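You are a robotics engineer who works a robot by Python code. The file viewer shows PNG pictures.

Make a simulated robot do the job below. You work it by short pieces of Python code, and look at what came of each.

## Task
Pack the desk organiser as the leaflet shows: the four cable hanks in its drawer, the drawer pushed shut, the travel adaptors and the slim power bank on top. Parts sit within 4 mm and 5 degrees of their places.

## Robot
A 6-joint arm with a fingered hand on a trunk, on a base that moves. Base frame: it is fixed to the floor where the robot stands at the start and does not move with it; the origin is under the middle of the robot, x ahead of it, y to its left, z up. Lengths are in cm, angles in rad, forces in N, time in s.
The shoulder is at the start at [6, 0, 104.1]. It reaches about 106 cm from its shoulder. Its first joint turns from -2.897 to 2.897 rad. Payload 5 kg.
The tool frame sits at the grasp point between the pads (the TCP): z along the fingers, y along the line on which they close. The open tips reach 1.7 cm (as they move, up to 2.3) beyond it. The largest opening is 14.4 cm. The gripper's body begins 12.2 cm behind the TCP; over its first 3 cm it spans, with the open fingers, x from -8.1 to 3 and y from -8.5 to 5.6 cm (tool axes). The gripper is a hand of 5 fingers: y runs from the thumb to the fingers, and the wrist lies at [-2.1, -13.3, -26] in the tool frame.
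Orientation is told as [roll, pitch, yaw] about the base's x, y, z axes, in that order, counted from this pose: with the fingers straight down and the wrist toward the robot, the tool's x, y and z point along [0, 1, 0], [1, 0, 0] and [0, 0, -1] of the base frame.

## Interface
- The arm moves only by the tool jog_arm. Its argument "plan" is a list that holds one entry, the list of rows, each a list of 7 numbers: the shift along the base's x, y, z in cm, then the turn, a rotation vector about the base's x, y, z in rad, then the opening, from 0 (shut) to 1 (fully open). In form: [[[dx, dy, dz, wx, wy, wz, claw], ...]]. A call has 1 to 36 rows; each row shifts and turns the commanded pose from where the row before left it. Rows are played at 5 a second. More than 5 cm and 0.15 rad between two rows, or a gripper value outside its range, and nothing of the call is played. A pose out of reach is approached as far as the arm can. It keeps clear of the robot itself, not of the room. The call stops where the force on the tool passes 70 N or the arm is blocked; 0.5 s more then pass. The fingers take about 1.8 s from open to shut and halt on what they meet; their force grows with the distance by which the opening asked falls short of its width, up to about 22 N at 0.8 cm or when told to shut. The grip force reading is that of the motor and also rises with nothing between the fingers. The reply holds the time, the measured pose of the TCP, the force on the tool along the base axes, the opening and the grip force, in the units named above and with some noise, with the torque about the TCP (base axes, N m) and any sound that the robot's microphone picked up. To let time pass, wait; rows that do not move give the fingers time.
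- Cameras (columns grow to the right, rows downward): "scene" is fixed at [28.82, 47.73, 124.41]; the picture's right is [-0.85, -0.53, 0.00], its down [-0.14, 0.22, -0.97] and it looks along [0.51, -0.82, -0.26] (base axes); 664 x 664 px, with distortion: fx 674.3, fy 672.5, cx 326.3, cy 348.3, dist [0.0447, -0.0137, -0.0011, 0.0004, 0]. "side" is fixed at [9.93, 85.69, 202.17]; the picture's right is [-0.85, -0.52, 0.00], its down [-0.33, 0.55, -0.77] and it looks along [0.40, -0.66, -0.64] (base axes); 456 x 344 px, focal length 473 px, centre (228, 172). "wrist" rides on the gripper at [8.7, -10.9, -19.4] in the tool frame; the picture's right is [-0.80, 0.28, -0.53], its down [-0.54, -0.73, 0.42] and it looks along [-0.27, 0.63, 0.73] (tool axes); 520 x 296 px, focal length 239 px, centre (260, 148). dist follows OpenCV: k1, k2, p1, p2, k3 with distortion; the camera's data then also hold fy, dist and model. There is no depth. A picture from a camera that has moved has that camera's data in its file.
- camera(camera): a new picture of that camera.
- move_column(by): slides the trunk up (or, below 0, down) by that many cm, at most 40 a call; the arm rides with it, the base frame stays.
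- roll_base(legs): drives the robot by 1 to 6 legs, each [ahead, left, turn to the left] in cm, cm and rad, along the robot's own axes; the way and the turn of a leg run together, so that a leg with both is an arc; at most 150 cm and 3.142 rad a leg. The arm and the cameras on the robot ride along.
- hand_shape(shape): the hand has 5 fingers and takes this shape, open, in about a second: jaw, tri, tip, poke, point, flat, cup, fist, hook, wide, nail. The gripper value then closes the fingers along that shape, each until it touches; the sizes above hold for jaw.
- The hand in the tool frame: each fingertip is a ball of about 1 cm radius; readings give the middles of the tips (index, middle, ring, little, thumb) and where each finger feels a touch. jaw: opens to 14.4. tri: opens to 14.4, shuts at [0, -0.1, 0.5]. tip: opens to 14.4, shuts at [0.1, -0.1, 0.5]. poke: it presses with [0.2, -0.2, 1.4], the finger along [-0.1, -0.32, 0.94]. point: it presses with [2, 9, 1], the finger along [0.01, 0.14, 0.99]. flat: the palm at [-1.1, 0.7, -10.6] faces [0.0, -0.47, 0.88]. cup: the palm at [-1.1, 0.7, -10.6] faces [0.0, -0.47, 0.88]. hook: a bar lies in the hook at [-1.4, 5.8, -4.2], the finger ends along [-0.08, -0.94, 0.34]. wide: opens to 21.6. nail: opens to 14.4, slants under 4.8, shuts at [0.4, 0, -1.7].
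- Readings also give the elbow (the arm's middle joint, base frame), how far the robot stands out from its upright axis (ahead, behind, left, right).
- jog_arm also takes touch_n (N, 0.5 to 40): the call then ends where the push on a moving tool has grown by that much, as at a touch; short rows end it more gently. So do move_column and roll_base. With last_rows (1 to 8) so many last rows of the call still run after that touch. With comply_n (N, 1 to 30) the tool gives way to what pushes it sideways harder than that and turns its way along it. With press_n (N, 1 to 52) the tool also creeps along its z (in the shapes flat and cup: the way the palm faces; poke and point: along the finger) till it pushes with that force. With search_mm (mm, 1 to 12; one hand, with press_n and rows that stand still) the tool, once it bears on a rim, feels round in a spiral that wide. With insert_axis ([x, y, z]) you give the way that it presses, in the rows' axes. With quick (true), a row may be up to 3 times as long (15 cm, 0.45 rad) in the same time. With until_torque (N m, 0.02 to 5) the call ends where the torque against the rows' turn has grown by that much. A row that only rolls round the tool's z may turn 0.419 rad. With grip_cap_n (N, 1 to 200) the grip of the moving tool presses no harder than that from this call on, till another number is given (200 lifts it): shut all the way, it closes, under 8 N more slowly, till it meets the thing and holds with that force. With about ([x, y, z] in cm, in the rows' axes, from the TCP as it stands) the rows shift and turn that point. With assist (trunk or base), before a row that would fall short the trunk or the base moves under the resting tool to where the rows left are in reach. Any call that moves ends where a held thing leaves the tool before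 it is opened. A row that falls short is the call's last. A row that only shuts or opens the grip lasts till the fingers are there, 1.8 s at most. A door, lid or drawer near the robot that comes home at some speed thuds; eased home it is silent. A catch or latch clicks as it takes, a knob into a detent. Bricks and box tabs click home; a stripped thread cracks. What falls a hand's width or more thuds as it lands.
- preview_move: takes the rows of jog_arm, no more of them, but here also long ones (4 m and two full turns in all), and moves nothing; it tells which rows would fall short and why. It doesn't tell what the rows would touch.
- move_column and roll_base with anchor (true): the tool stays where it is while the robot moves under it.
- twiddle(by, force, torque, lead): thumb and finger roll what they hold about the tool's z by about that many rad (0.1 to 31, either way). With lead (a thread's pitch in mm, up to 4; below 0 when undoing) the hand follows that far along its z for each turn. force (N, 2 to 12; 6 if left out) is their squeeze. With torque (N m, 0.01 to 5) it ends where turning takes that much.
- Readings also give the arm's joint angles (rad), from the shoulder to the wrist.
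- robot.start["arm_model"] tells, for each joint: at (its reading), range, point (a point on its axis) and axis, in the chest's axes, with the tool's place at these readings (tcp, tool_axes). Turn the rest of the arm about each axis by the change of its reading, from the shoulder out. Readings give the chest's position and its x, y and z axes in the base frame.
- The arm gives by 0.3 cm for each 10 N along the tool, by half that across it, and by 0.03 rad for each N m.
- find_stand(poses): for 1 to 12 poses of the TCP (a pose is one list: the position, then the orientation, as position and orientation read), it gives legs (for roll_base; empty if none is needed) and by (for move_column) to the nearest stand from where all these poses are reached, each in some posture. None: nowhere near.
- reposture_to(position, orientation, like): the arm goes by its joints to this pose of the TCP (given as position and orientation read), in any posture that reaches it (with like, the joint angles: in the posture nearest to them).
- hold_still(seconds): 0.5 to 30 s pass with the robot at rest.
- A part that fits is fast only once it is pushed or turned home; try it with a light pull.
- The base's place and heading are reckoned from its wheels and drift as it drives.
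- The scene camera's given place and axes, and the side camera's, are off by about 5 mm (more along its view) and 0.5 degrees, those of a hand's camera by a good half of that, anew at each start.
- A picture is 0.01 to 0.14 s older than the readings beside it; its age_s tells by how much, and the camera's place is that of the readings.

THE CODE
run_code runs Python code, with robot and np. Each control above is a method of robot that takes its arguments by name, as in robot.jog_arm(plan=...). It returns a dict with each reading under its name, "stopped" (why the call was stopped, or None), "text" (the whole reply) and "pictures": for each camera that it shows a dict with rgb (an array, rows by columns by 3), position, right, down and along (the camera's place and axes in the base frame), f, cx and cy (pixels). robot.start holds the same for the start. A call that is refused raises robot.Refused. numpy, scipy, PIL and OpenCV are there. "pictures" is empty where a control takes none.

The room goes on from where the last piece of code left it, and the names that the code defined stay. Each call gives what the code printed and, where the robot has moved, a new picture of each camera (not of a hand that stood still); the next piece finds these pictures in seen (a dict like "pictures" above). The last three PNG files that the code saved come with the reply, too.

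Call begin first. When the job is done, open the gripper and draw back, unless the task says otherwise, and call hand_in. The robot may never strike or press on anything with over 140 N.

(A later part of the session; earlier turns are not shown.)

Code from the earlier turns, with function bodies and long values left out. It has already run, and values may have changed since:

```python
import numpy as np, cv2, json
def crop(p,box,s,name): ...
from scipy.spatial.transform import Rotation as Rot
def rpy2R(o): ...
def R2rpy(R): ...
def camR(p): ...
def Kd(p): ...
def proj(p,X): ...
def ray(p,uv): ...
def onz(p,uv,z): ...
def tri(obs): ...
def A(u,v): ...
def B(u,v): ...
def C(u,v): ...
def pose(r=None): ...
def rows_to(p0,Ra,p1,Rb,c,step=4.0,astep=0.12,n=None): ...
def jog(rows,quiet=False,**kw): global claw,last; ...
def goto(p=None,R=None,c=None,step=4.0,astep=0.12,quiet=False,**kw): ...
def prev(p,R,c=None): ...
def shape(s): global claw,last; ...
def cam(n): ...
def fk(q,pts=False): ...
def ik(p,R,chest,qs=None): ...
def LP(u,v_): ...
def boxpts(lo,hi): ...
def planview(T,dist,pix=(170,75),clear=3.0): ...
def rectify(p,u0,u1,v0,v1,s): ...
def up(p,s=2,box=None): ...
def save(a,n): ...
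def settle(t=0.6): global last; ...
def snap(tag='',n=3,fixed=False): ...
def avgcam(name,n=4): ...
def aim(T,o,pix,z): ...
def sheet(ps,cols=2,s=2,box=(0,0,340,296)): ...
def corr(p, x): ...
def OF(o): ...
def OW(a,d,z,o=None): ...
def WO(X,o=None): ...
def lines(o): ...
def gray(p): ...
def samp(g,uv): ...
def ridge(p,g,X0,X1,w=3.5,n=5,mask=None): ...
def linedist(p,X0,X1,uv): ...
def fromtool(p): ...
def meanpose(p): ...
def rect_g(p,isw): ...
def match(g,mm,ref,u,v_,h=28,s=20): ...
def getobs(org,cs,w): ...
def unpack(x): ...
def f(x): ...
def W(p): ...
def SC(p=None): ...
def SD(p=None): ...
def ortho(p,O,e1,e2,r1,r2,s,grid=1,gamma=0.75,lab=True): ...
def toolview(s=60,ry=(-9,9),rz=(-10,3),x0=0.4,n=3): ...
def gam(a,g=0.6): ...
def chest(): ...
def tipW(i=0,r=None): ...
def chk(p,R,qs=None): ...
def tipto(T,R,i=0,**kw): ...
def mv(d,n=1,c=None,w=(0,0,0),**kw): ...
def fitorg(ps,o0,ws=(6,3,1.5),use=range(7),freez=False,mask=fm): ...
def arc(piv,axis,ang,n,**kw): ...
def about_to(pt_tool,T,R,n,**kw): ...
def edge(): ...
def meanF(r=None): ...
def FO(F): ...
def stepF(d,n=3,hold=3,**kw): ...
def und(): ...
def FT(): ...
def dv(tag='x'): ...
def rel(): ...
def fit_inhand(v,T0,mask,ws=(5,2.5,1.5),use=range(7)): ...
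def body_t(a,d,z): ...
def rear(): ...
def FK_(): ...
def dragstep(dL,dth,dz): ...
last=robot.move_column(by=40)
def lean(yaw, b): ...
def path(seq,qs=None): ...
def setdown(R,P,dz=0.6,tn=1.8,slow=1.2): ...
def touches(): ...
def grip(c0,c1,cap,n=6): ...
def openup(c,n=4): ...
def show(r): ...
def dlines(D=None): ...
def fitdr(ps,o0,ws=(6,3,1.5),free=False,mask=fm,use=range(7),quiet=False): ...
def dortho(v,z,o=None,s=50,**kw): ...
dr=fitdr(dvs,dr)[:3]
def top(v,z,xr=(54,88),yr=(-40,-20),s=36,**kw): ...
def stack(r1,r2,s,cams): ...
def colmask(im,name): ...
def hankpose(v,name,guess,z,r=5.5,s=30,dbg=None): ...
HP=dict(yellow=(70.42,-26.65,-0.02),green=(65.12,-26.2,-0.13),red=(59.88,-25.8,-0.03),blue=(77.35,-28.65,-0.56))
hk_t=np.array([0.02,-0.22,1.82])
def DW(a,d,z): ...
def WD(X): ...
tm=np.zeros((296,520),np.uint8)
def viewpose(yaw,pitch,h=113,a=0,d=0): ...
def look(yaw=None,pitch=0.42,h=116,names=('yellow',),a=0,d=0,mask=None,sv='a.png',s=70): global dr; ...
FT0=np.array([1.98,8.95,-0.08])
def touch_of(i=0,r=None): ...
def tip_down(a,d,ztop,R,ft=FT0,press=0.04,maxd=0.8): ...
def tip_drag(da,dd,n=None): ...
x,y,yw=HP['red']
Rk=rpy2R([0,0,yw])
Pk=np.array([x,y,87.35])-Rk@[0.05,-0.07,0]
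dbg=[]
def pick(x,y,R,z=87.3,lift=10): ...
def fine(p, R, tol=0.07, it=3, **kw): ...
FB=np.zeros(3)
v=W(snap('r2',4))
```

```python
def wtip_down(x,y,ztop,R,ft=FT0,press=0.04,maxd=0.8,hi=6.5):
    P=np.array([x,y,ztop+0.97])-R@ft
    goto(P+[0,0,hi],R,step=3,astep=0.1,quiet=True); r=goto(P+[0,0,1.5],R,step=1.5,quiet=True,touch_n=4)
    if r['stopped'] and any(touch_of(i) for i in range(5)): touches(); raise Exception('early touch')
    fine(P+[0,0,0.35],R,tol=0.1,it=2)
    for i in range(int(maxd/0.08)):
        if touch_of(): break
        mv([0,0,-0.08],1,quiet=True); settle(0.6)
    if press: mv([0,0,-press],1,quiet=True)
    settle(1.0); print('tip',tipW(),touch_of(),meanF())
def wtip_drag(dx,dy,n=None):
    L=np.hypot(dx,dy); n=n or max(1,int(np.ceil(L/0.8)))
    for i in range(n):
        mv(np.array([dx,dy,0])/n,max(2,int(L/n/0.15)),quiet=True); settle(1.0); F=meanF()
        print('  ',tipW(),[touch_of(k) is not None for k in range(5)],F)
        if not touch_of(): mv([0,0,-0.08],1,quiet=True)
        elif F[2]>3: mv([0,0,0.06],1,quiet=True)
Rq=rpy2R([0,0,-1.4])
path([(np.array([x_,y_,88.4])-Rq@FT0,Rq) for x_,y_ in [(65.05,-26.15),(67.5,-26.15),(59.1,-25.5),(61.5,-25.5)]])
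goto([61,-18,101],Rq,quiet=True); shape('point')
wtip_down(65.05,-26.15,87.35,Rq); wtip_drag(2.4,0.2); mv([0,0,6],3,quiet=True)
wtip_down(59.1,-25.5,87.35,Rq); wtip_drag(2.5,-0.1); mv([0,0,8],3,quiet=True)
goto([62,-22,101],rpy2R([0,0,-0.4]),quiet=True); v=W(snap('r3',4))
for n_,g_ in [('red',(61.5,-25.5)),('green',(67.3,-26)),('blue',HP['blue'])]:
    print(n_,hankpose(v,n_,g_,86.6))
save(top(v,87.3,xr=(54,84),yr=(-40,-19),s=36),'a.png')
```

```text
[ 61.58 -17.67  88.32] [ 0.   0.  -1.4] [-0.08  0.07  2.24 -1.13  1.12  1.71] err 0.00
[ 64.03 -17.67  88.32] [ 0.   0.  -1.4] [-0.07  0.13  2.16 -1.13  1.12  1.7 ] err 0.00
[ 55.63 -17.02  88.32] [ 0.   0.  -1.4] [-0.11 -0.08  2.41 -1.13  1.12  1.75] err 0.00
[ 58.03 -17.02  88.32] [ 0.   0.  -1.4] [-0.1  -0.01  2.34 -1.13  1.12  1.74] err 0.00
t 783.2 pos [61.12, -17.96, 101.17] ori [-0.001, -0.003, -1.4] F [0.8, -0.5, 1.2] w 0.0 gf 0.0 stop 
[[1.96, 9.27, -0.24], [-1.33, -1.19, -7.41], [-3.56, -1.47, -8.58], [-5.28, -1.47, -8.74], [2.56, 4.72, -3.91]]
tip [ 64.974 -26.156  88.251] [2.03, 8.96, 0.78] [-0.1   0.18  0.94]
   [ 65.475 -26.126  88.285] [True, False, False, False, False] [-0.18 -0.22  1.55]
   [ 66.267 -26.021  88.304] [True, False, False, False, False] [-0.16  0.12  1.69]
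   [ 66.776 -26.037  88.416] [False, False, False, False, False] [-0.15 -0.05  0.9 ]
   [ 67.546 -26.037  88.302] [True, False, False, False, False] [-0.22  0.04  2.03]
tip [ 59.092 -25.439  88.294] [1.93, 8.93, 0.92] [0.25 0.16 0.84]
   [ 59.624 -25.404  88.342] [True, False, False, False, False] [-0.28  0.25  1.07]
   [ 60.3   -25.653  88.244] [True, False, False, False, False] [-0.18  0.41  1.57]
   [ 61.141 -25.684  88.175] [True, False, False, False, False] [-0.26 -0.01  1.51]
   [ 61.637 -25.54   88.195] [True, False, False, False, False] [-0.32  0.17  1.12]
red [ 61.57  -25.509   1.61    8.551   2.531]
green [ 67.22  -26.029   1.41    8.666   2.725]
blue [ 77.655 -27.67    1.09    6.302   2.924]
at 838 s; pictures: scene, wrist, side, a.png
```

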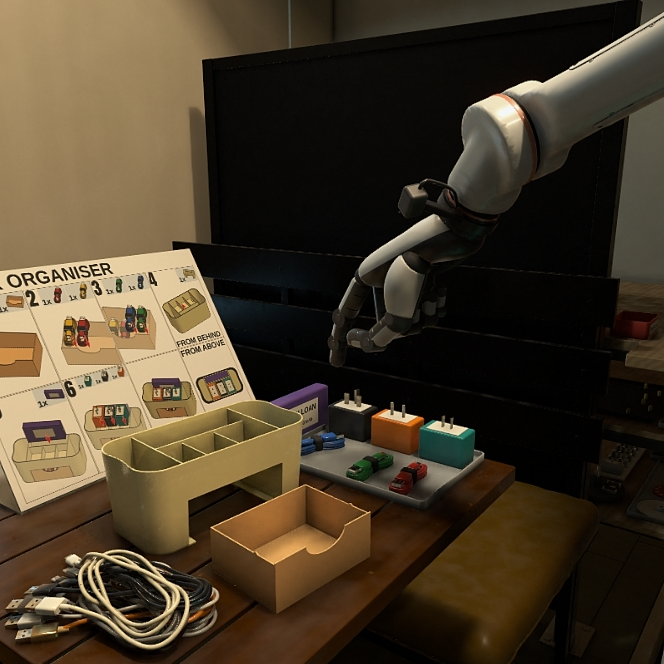

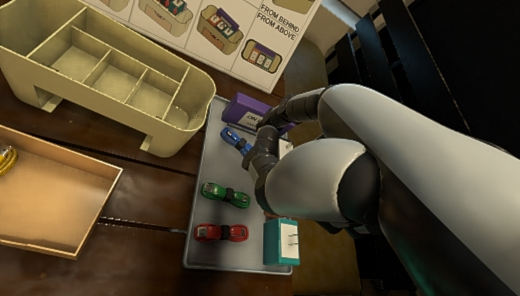

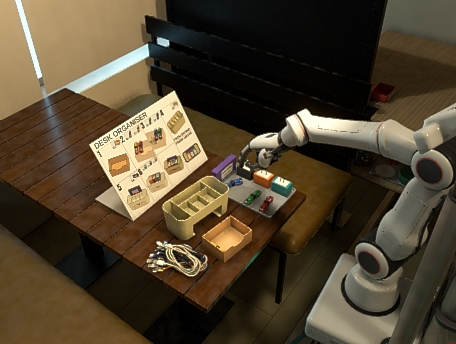

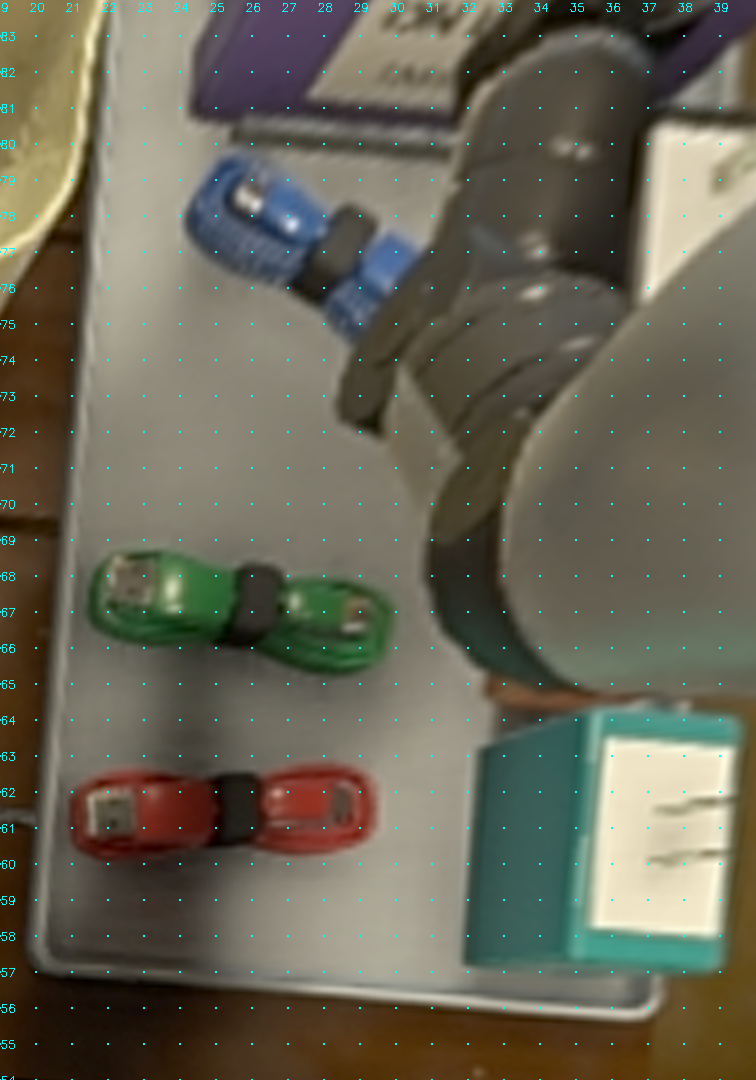

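```python
def pick(x,y,R,z=87.3,lift=10,c=0.23):
    P=np.array([x,y,z])-R@[0.05,-0.07,0]
    goto(P+[0,0,4],R,c=c,step=3,quiet=True); fine(P+[0,0,3],R,tol=0.1,it=2)
    r=goto(P+[0,0,0.15],R,step=0.5,quiet=True,touch_n=3)
    settle(0.6)
    if any(touch_of(i) for i in range(5)): touches(); print(pose()[0],meanF()); raise Exception('touch on the way down')
    print('err',fine(P,R,tol=0.08,it=2),meanF()); touches()
    grip(None,0.0,5,n=8); print(meanF(), last['fingertips'])
    g=pose()
    mv([0,0,2],4,quiet=True); mv([0,0,lift-2],4,quiet=True); settle(0.8); touches(); print(meanF())
    return g
Rk=rpy2R([0,0,0.04])
goto([61.6,-25.6,100],Rk,quiet=True); shape('tip'); openup(0.23,8)
gp=pick(61.6,-25.6,Rk)
v=W(snap('r1',3)); save(up(v['rgb'][120:296,130:400],4),'a.png')
```

```text
t 840.4 pos [61.55, -25.5, 100.0] ori [-0.003, 0.003, 0.038] F [0.3, -0.1, 0.1] w 13.09 gf 0.1 stop 
[[0.09, 8.13, 0.39], [-1.17, -0.66, -6.73], [-3.54, -1.18, -8.12], [-5.08, -1.33, -9.02], [0.14, -7.88, 0.43]]
[] 3.18 0.1
err [-0.002 -0.003  0.03 ] [-0.19  0.44  0.22]
[] 3.18 0.0
['touch: [[0.15, 0.96, 0.58], -, -, -, [0.05, -1.13, 0.38]]'] 1.6 4.3
[-0.11  0.04 -0.25] [[0.04, 1.74, 0.54], [-1.2, -0.43, -8.02], [-3.58, -0.74, -9.13], [-5.28, -0.83, -9.82], [0.05, -2.01, 0.46]]
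['touch: [[0.13, 1.06, 0.62], -, -, -, [0.0, -1.09, 0.45]]'] 1.6 5.4
[-0.1   0.13 -0.33]
at 860 s; pictures: scene, wrist, side, a.png
```

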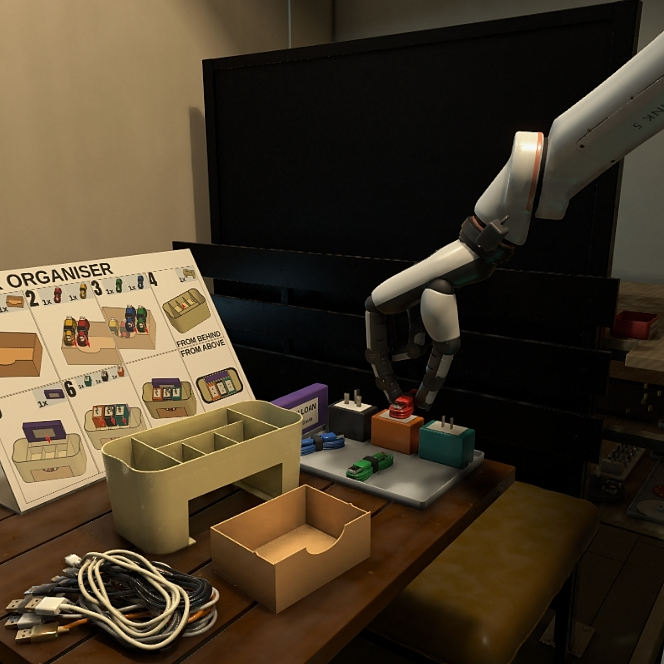

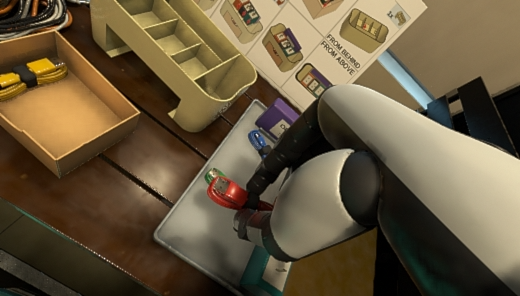

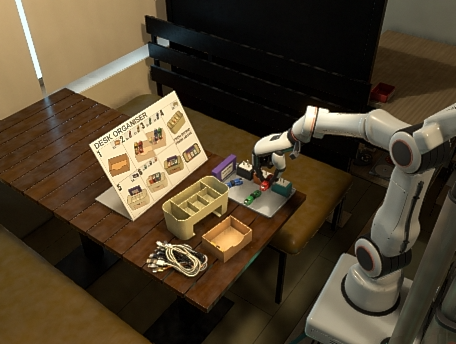

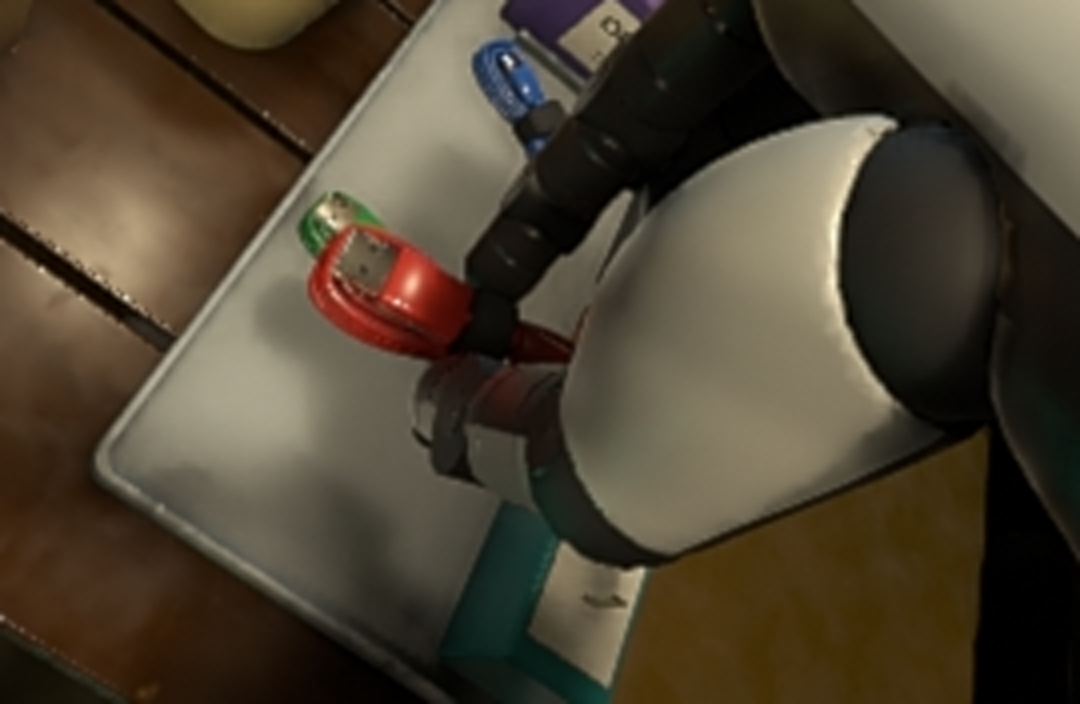

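```python
Rp=rpy2R([0,0,dr[2]-np.pi/2])
def hover(a,d,zb,R,hk=hk_t):
    return DW(a,d,zb)-R@hk
goto(hover(0.1,-0.15,97,Rp),Rp,step=2.5,astep=0.1,quiet=True)
goto(hover(0.1,-0.15,91,Rp),Rp,step=2,quiet=True); print(fine(hover(0.1,-0.15,90.8,Rp),Rp))
v=W(snap('rh',4)); o=fitdr([v],dr,mask=tm,ws=(5,3,1.5)); touches()
zt=pose()[0][2]-1.85+1.85
save(np.hstack([dortho(v,zt,s=45),dortho(v,90.08,s=45)]),'a.png'); print(WD(pose()[0]))
```

```text
[-0.095 -0.007 -0.13 ]
drawer [64.128 -3.395 -0.22   6.49   4.77  90.08 ] n 11 med 0.03
['touch: [[0.05, 1.05, 0.65], -, -, -, [-0.05, -0.98, 0.37]]'] 1.68 5.1
[ 0.338 -0.263 92.49 ]
at 871 s; pictures: scene, wrist, side, a.png
```

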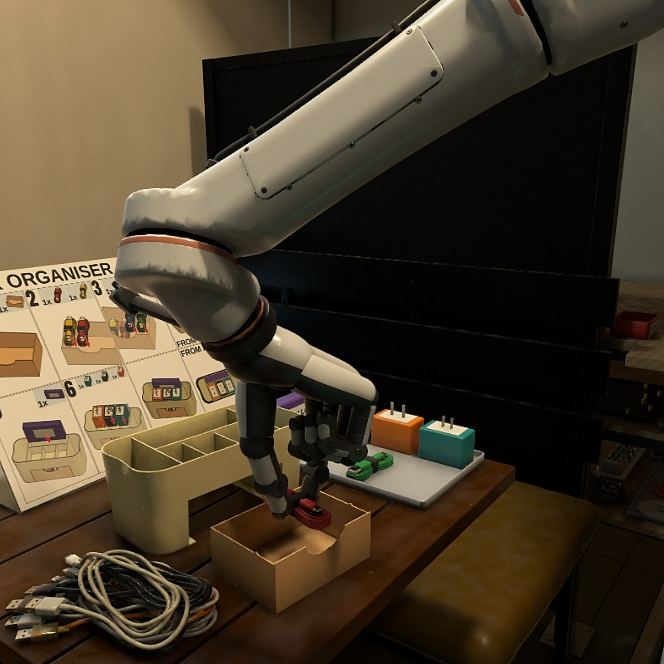

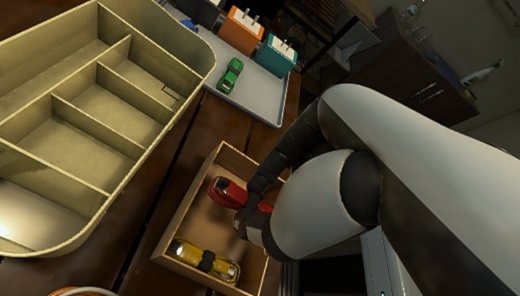

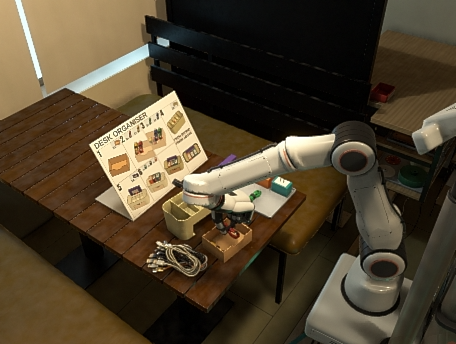

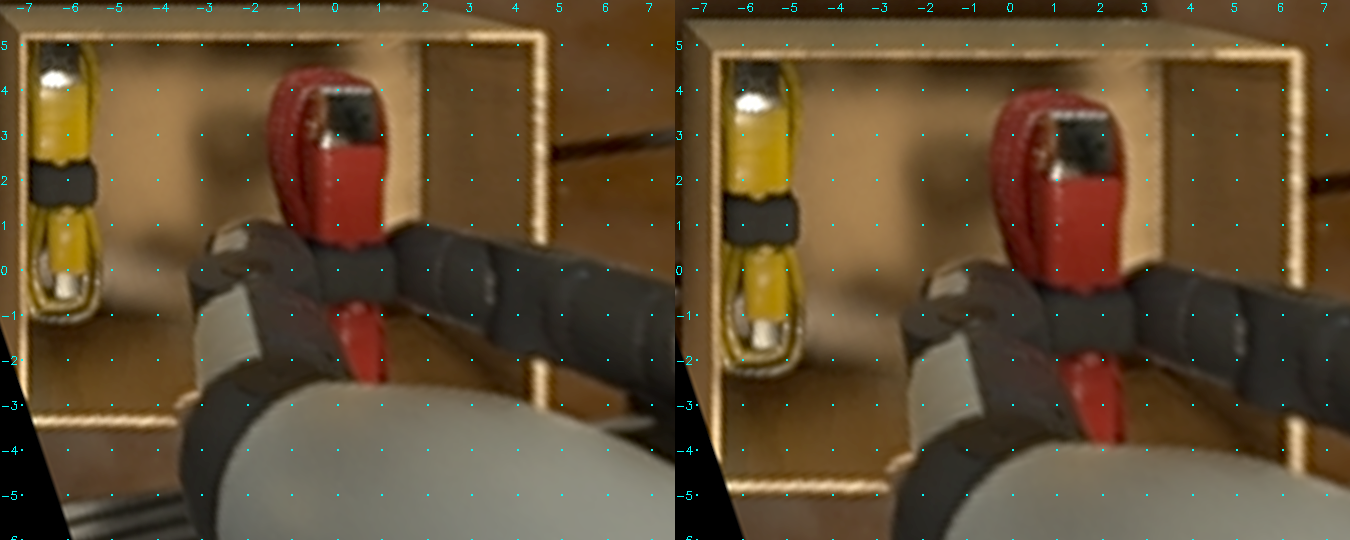

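```python
def lower(a,d,zb,R,hk=hk_t):
    P=hover(a,d,zb,R,hk)
    r=goto(P+[0,0,0.5],R,step=0.5,quiet=True,touch_n=2.2); settle(0.8); print(WD(pose()[0]),meanF(),bool(r['stopped'])); touches()
    if r['stopped'] and np.linalg.norm(meanF())>1.0: raise Exception('touch')
    print(fine(P+[0,0,0.3],R,tol=0.08,it=2))
    return P
P=lower(0.1,-0.08,85.25,Rp)
for i in range(6):
    mv([0,0,-0.08],1,quiet=True); settle(0.9); F=meanF(); print(WD(pose()[0]),F)
    if F[2]>0.15 or pose()[0][2]<87.12: break
openup(0.2); mv([0,0,1.5],4,quiet=True); mv([0,0,8],4,quiet=True)
shape('point'); v=look()
```

```text
[ 0.22   0.172 87.7  ] [-0.39 -0.23 -0.53] False
['touch: [[0.07, 0.97, 0.61], -, -, -, [0.01, -1.06, 0.37]]'] 1.68 4.9
[-0.033 -0.002 -0.13 ]
[ 0.329 -0.132 87.24 ] [ 0.29  0.17 -0.29]
[ 0.198 -0.141 87.13 ] [-0.05  0.23  0.72]
[] 2.86 0.1
t 886.9 pos [63.92, -3.73, 96.72] ori [-0.003, 0.008, -1.785] F [-0.2, -0.5, 0.3] w 0.0 gf 0.0 stop 
[[1.97, 9.01, -0.09], [-1.4, -1.23, -7.51], [-3.48, -1.52, -8.17], [-5.25, -1.47, -8.88], [2.52, 4.68, -3.7]]
drawer [64.066 -3.457 -0.221  6.49   4.77  90.08 ] n 20 med 0.05
at 889 s; pictures: scene, wrist, side, a.png
```

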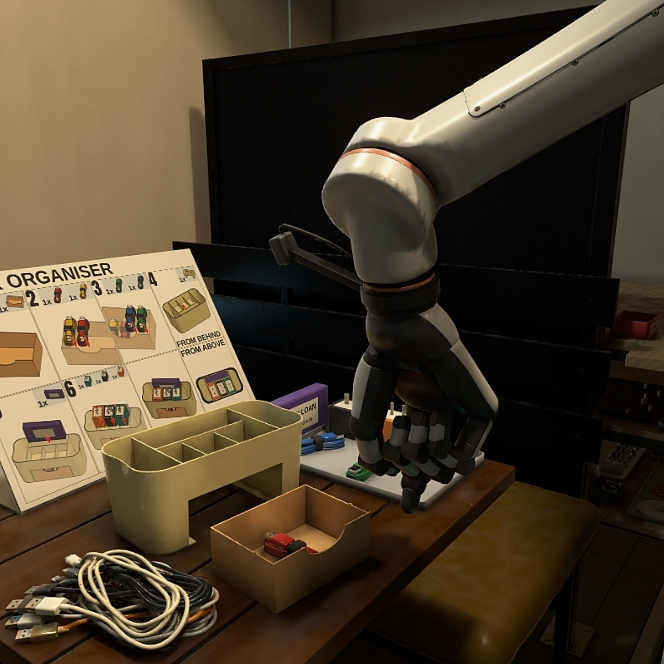

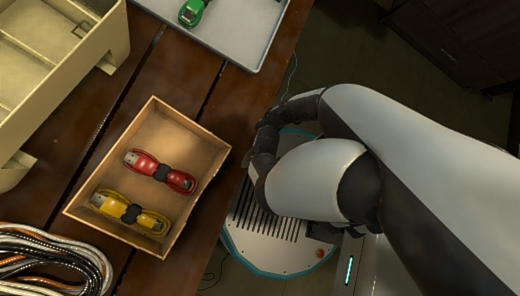

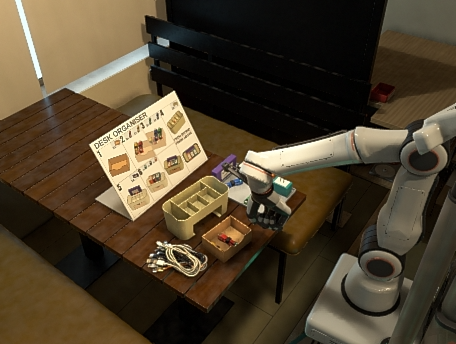

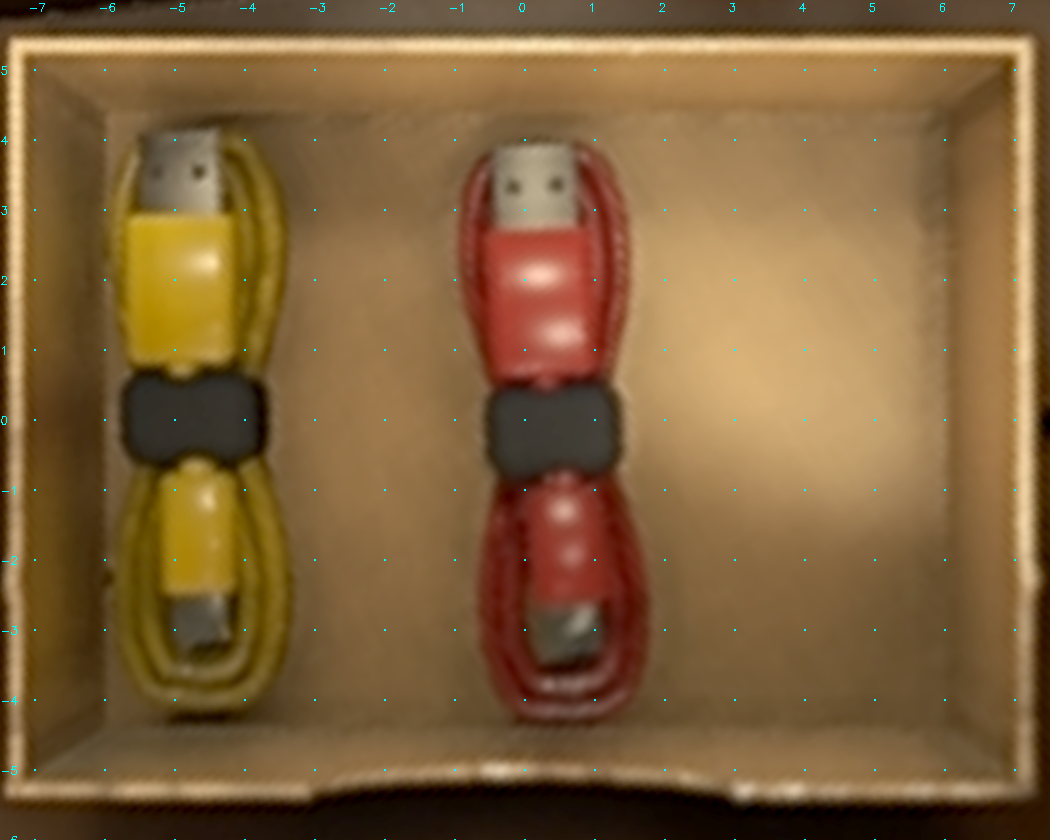

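```python
goto([*pose()[0][:2],96],quiet=True)
tip_down(0.5,-0.25,87.2,Rp)
tip_drag(-2.12,0.15)
mv([0,0,8],4,quiet=True)
v=look()
```

```text
tip [ 0.435 -0.278 88.149] [1.99, 8.95, 0.9] [ 0.04 -0.16  1.12]
   [-0.228 -0.286 88.247] True [ 0.22 -0.13  1.32]
   [-0.83  -0.149 88.065] True [-0.15 -0.17  0.9 ]
   [-1.655 -0.188 88.085] True [-0.02  0.13  0.86]
drawer [64.084 -3.357 -0.221  6.49   4.77  90.08 ] n 20 med 0.09
at 914 s; pictures: scene, wrist, side, a.png
```

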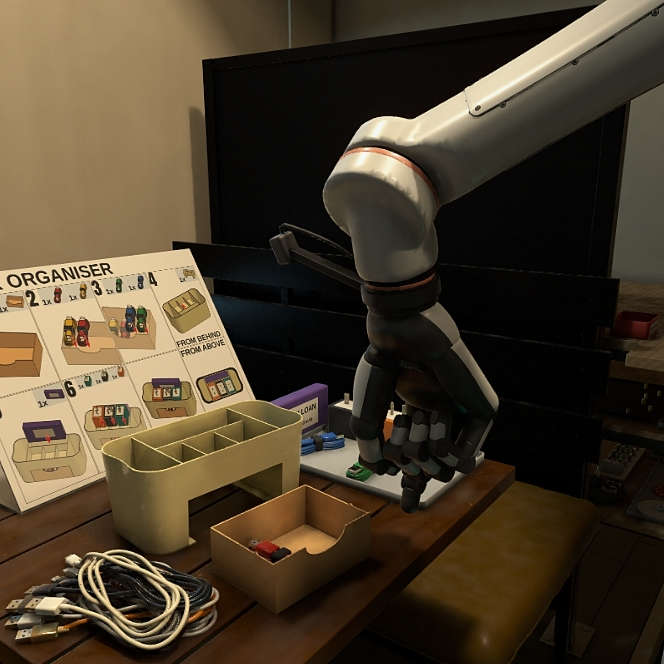

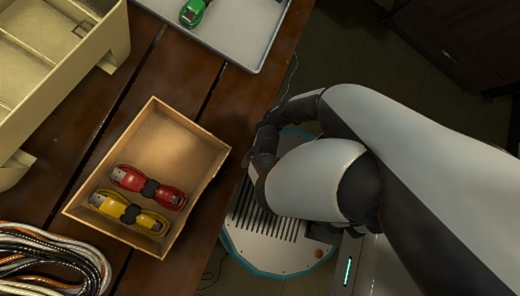

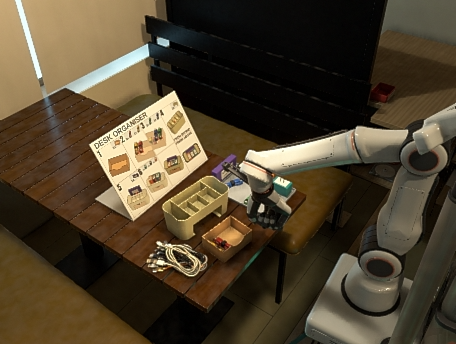

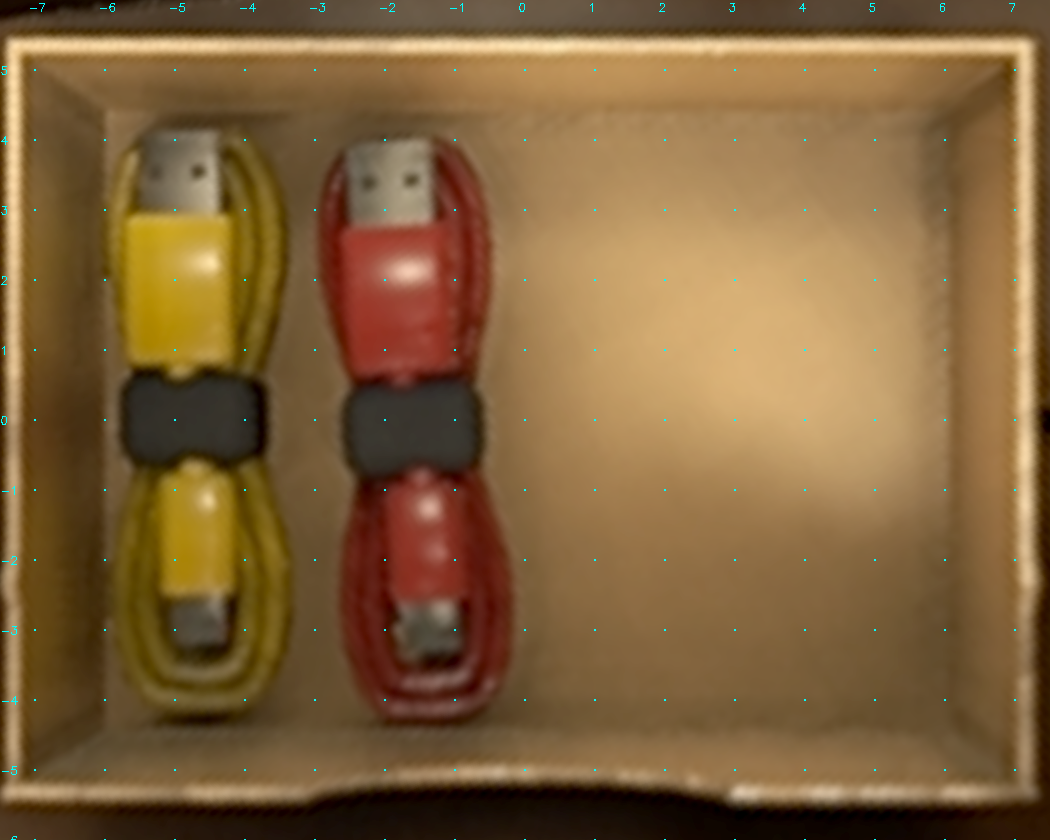

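```python
def tip_turn(ang,n=None):
    r=last; ft=np.array(touch_of() or r['fingertips'][0]); p0,Ra=pose(); T=p0+Ra@ft
    n=n or max(3,int(abs(ang)/0.012))
    about_to(ft,T,Rot.from_rotvec([0,0,ang]).as_matrix()@Ra,n,quiet=True); settle(1.0); print('turned',WD(tipW()),touch_of(),meanF())
goto([*pose()[0][:2],96],quiet=True)
tip_down(-1.55,-0.1,87.2,Rp,press=0.06)
tip_turn(-0.065); tip_drag(0.0,0.15)
mv([0,0,8],4,quiet=True)
v=look()
```

```text
tip [-1.736 -0.248 88.218] [1.95, 8.91, 0.91] [-0.16 -0.12  0.47]
turned [-1.791  0.045 88.149] [2.02, 8.93, 0.93] [-0.23  0.15  1.33]
   [-1.796 -0.069 88.149] True [-0.06 -0.42  1.38]
drawer [64.043 -3.374 -0.221  6.49   4.77  90.08 ] n 20 med 0.1
at 937 s; pictures: scene, wrist, side, a.png
```

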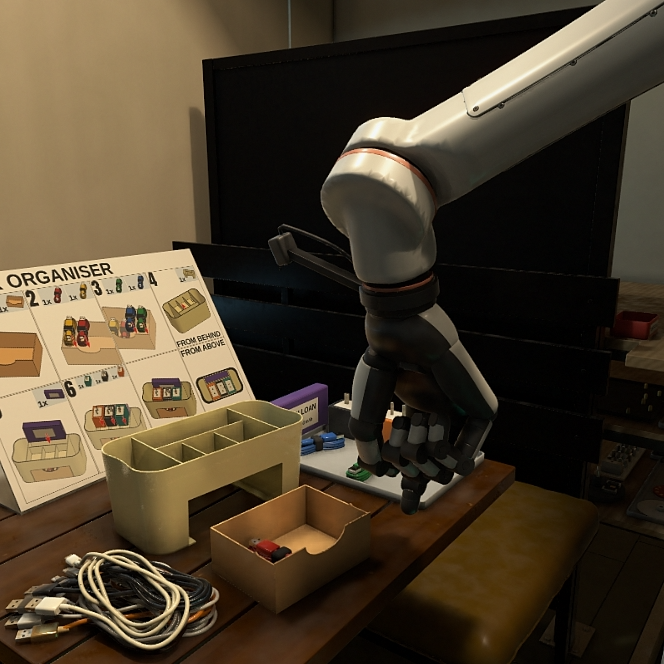

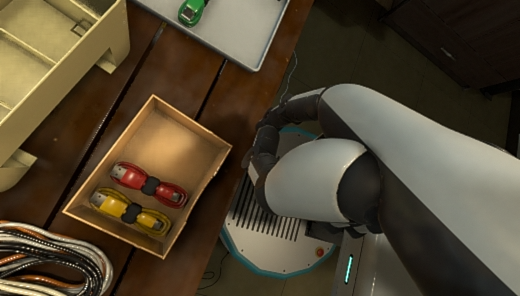

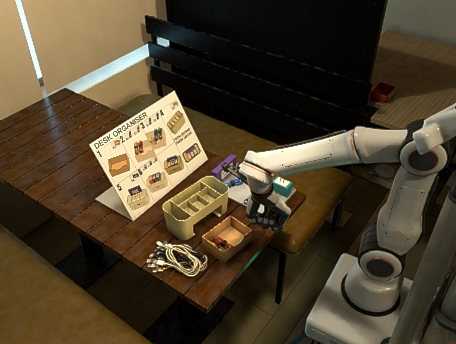

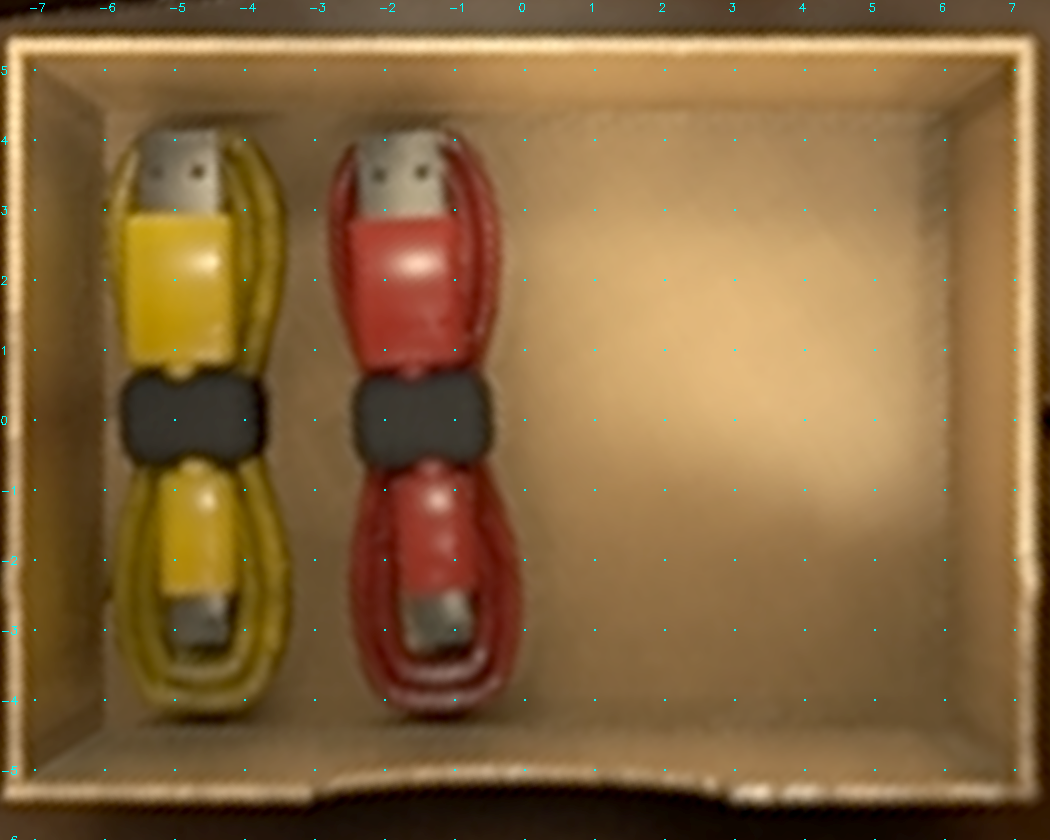

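```python
Rk=rpy2R([0,0,-0.17])
goto([60,-12,101],rpy2R([0,0.1,-1.0]),quiet=True); goto([67.3,-26.1,100],Rk,quiet=True); shape('tip'); openup(0.23,8)
gp=pick(67.35,-26.15,Rk,z=87.45)
hk2=np.array([0.02,-0.1,87.45-85.42])
Rg=rpy2R([0,0,dr[2]-np.pi/2-0.035])
goto(hover(1.7,0,97,Rg,hk2),Rg,step=2.5,astep=0.1,quiet=True)
goto(hover(1.7,0,91,Rg,hk2),Rg,step=2,quiet=True); print(fine(hover(1.7,0,90.8,Rg,hk2),Rg))
v=W(snap('gh',4)); o=fitdr([v],dr,mask=tm,ws=(5,3,1.5)); touches()
zt=pose()[0][2]-0.1
save(np.hstack([dortho(v,zt,s=45),dortho(v,zt-1,s=45)]),'a.png'); print(WD(pose()[0]))
```

```text
t 942.3 pos [67.37, -26.09, 100.14] ori [0.004, 0.006, -0.17] F [-0.6, -0.2, 0.0] w 13.0 gf 0.0 stop 
[[-0.01, 8.18, 0.47], [-1.24, -0.58, -6.69], [-3.48, -1.21, -8.08], [-5.22, -1.26, -8.94], [0.12, -7.77, 0.4]]
[] 3.22 0.0
err [0.089 0.091 0.07 ] [0.02 0.42 0.14]
[] 3.24 0.1
['touch: [[0.11, 0.86, 0.58], -, -, -, [0.01, -1.21, 0.45]]'] 1.27 4.5
[ 0.08 -0.22  0.16] [[0.1, 1.63, 0.54], [-1.15, -0.45, -7.92], [-3.62, -0.79, -9.08], [-5.24, -0.82, -9.91], [0.0, -2.07, 0.43]]
['touch: [[0.05, 0.92, 0.64], -, -, -, [-0.04, -1.19, 0.49]]'] 1.26 4.9
[ 0.04 -0.09 -0.35]
[ 0.035  0.034 -0.02 ]
drawer [64.151 -3.389 -0.221  6.49   4.77  90.08 ] n 8 med 0.0
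['touch: [[0.14, 0.78, 0.66], -, -, -, [0.0, -1.21, 0.47]]'] 1.09 4.7
[ 1.761 -0.007 92.81 ]
at 975 s; pictures: scene, wrist, side, a.png
```

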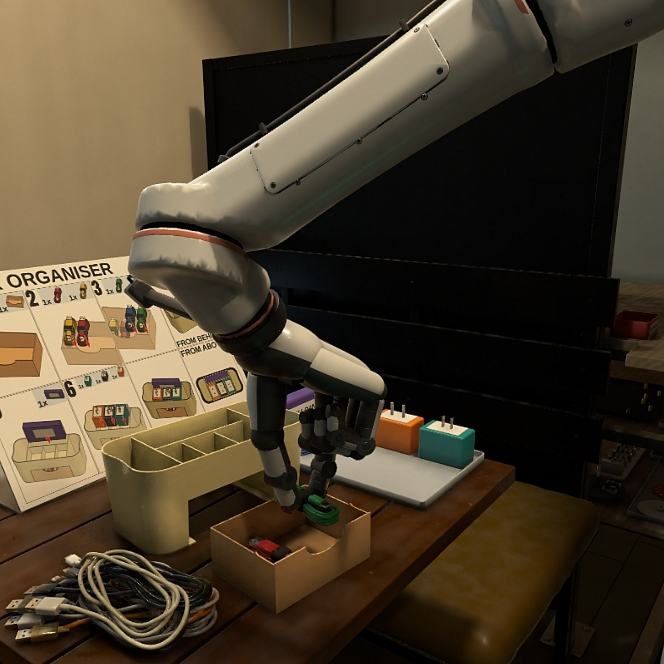

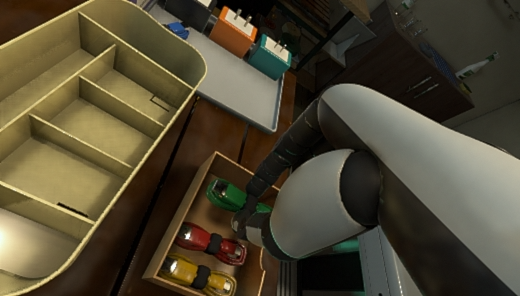

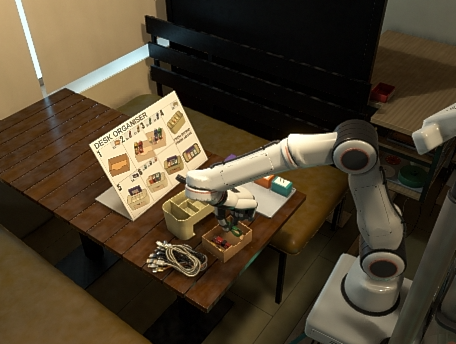

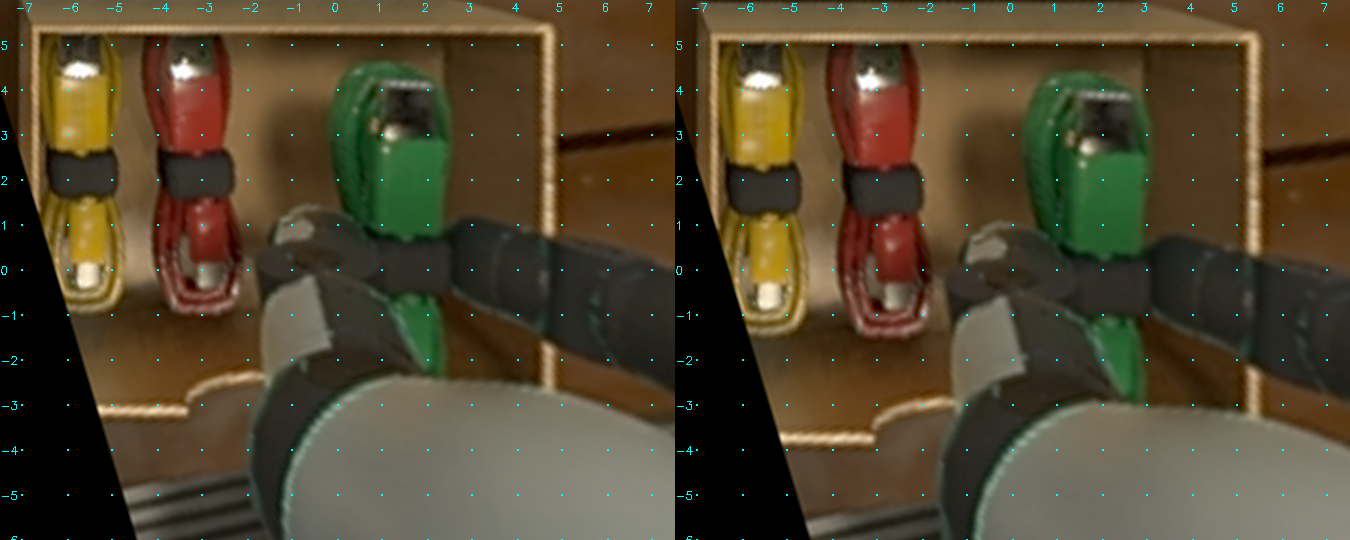

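```python
p0=pose()[0]; P=DW(1.95,-0.05,89.1)
r=goto(P,Rg,step=0.5,quiet=True,touch_n=2.2); settle(0.8); print(WD(pose()[0]),meanF()); touches()
for i in range(5):
    mv([0,0,-0.12],1,quiet=True); settle(0.8); F=meanF(); print(WD(pose()[0]),F); touches()
    if F[2]>0.3 or abs(F[1])>0.7: break
v=W(snap('gh2',2)); save(np.hstack([dortho(v,pose()[0][2]-0.1,s=45),dortho(v,87.2,s=45)]),'a.png')
```

```text
[ 1.954 -0.138 89.16 ] [ 0.06 -0.06 -0.51]
['touch: [[0.08, 0.8, 0.65], -, -, -, [0.04, -1.18, 0.47]]'] 1.09 4.9
[ 1.976 -0.051 89.12 ] [ 0.07  0.03 -0.39]
['touch: [[0.15, 0.82, 0.56], -, -, -, [0.04, -1.24, 0.45]]'] 1.09 5.3
[ 1.964 -0.043 89.11 ] [ 0.25 -0.13  1.76]
['touch: [[0.12, 0.91, 0.59], -, -, -, [0.02, -1.59, 0.87]]'] 1.09 5.4
at 981 s; pictures: scene, wrist, side, a.png
```

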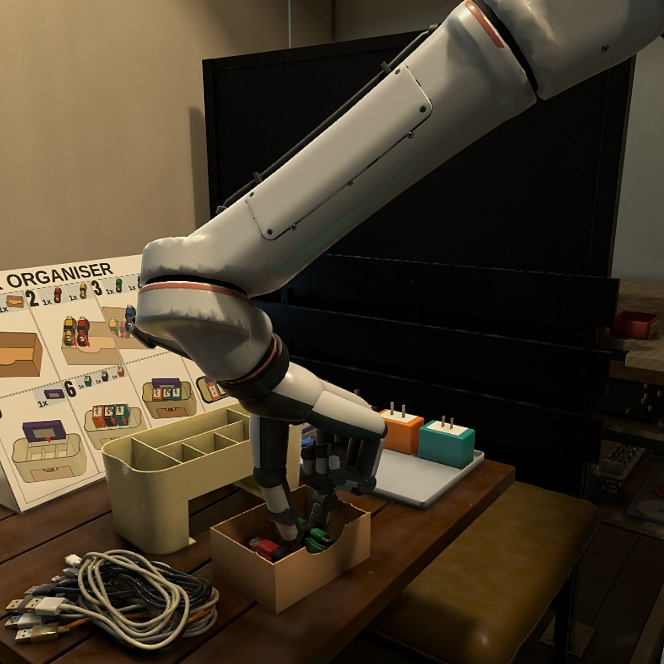

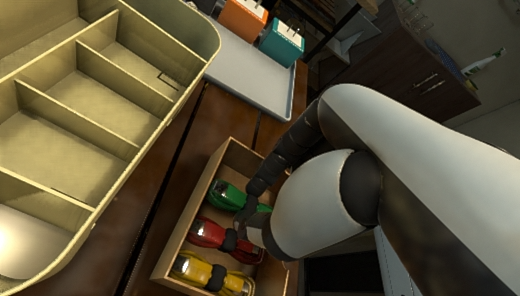

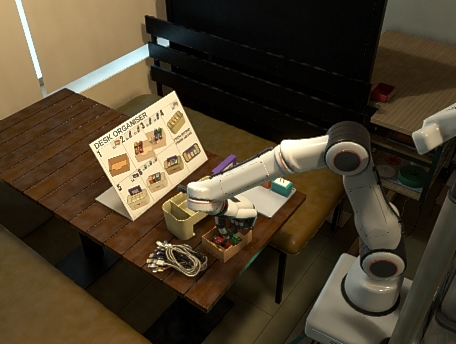

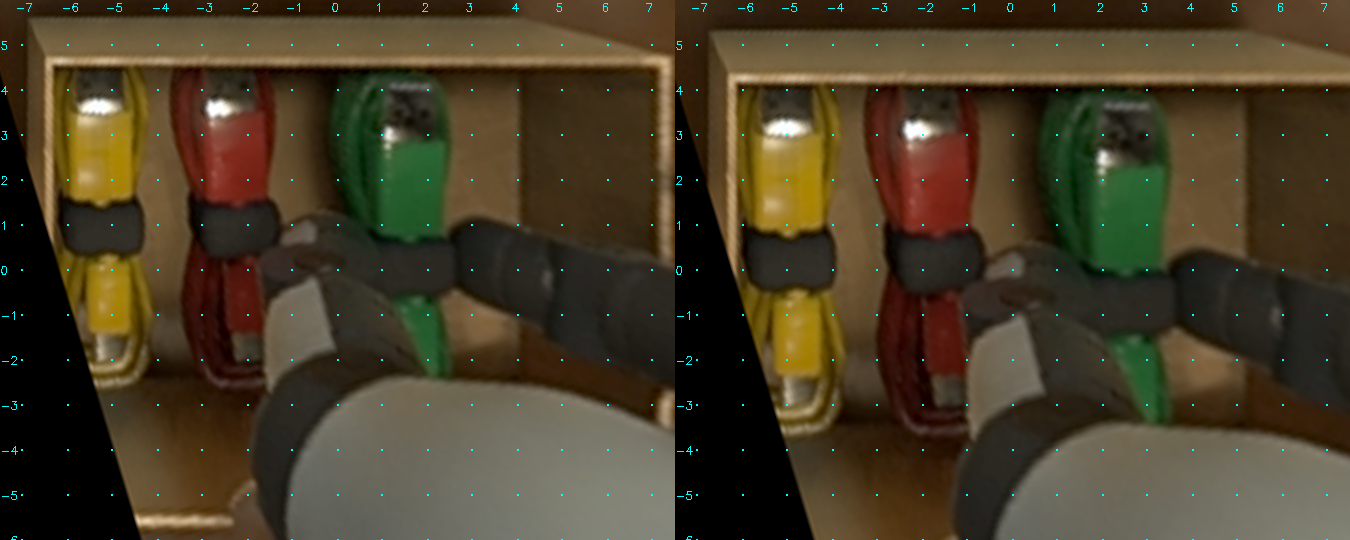

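```python
mv([0,0,0.22],2,quiet=True); settle(0.5); touches()
openup(0.18); print(last['text'][-300:])
mv([0,0,1.5],4,quiet=True); mv([0,0,7],4,quiet=True)
shape('point'); v=look()
```

```text
['touch: [[-0.03, 0.87, 0.6], -, -, -, [-0.02, -1.21, 0.54]]'] 1.09 5.4
[] 2.85 0.0
 -1.028, 1.621, 1.915]
elbow: [31.49, -3.29, 136.72]
trunk travel left (down, up): [-45.0, 14.0]
robot x, y, heading: [11.63, -8.05, 0.003]
stands out: [65.0, 31.9, 31.9, 31.9]
chest position: [12.05, -8.04, 104.07]
chest axes: [[1.0, 0.0009, -0.0009], [-0.0009, 1.0, -0.0007], [0.0009, 0.0007, 1.0]]
t 988.1 pos [63.36, -5.3, 97.62] ori [0.002, -0.003, -1.826] F [0.2, 0.1, -0.9] w 0.01 gf 0.0 stop 
[[1.96, 9.06, -0.11], [-1.39, -1.1, -7.94], [-3.47, -1.5, -8.2], [-5.21, -1.42, -8.66], [2.49, 4.64, -3.88]]
drawer [64.017 -3.737 -0.22   6.49   4.77  90.08 ] n 20 med 0.09
at 990 s; pictures: scene, wrist, side, a.png
```

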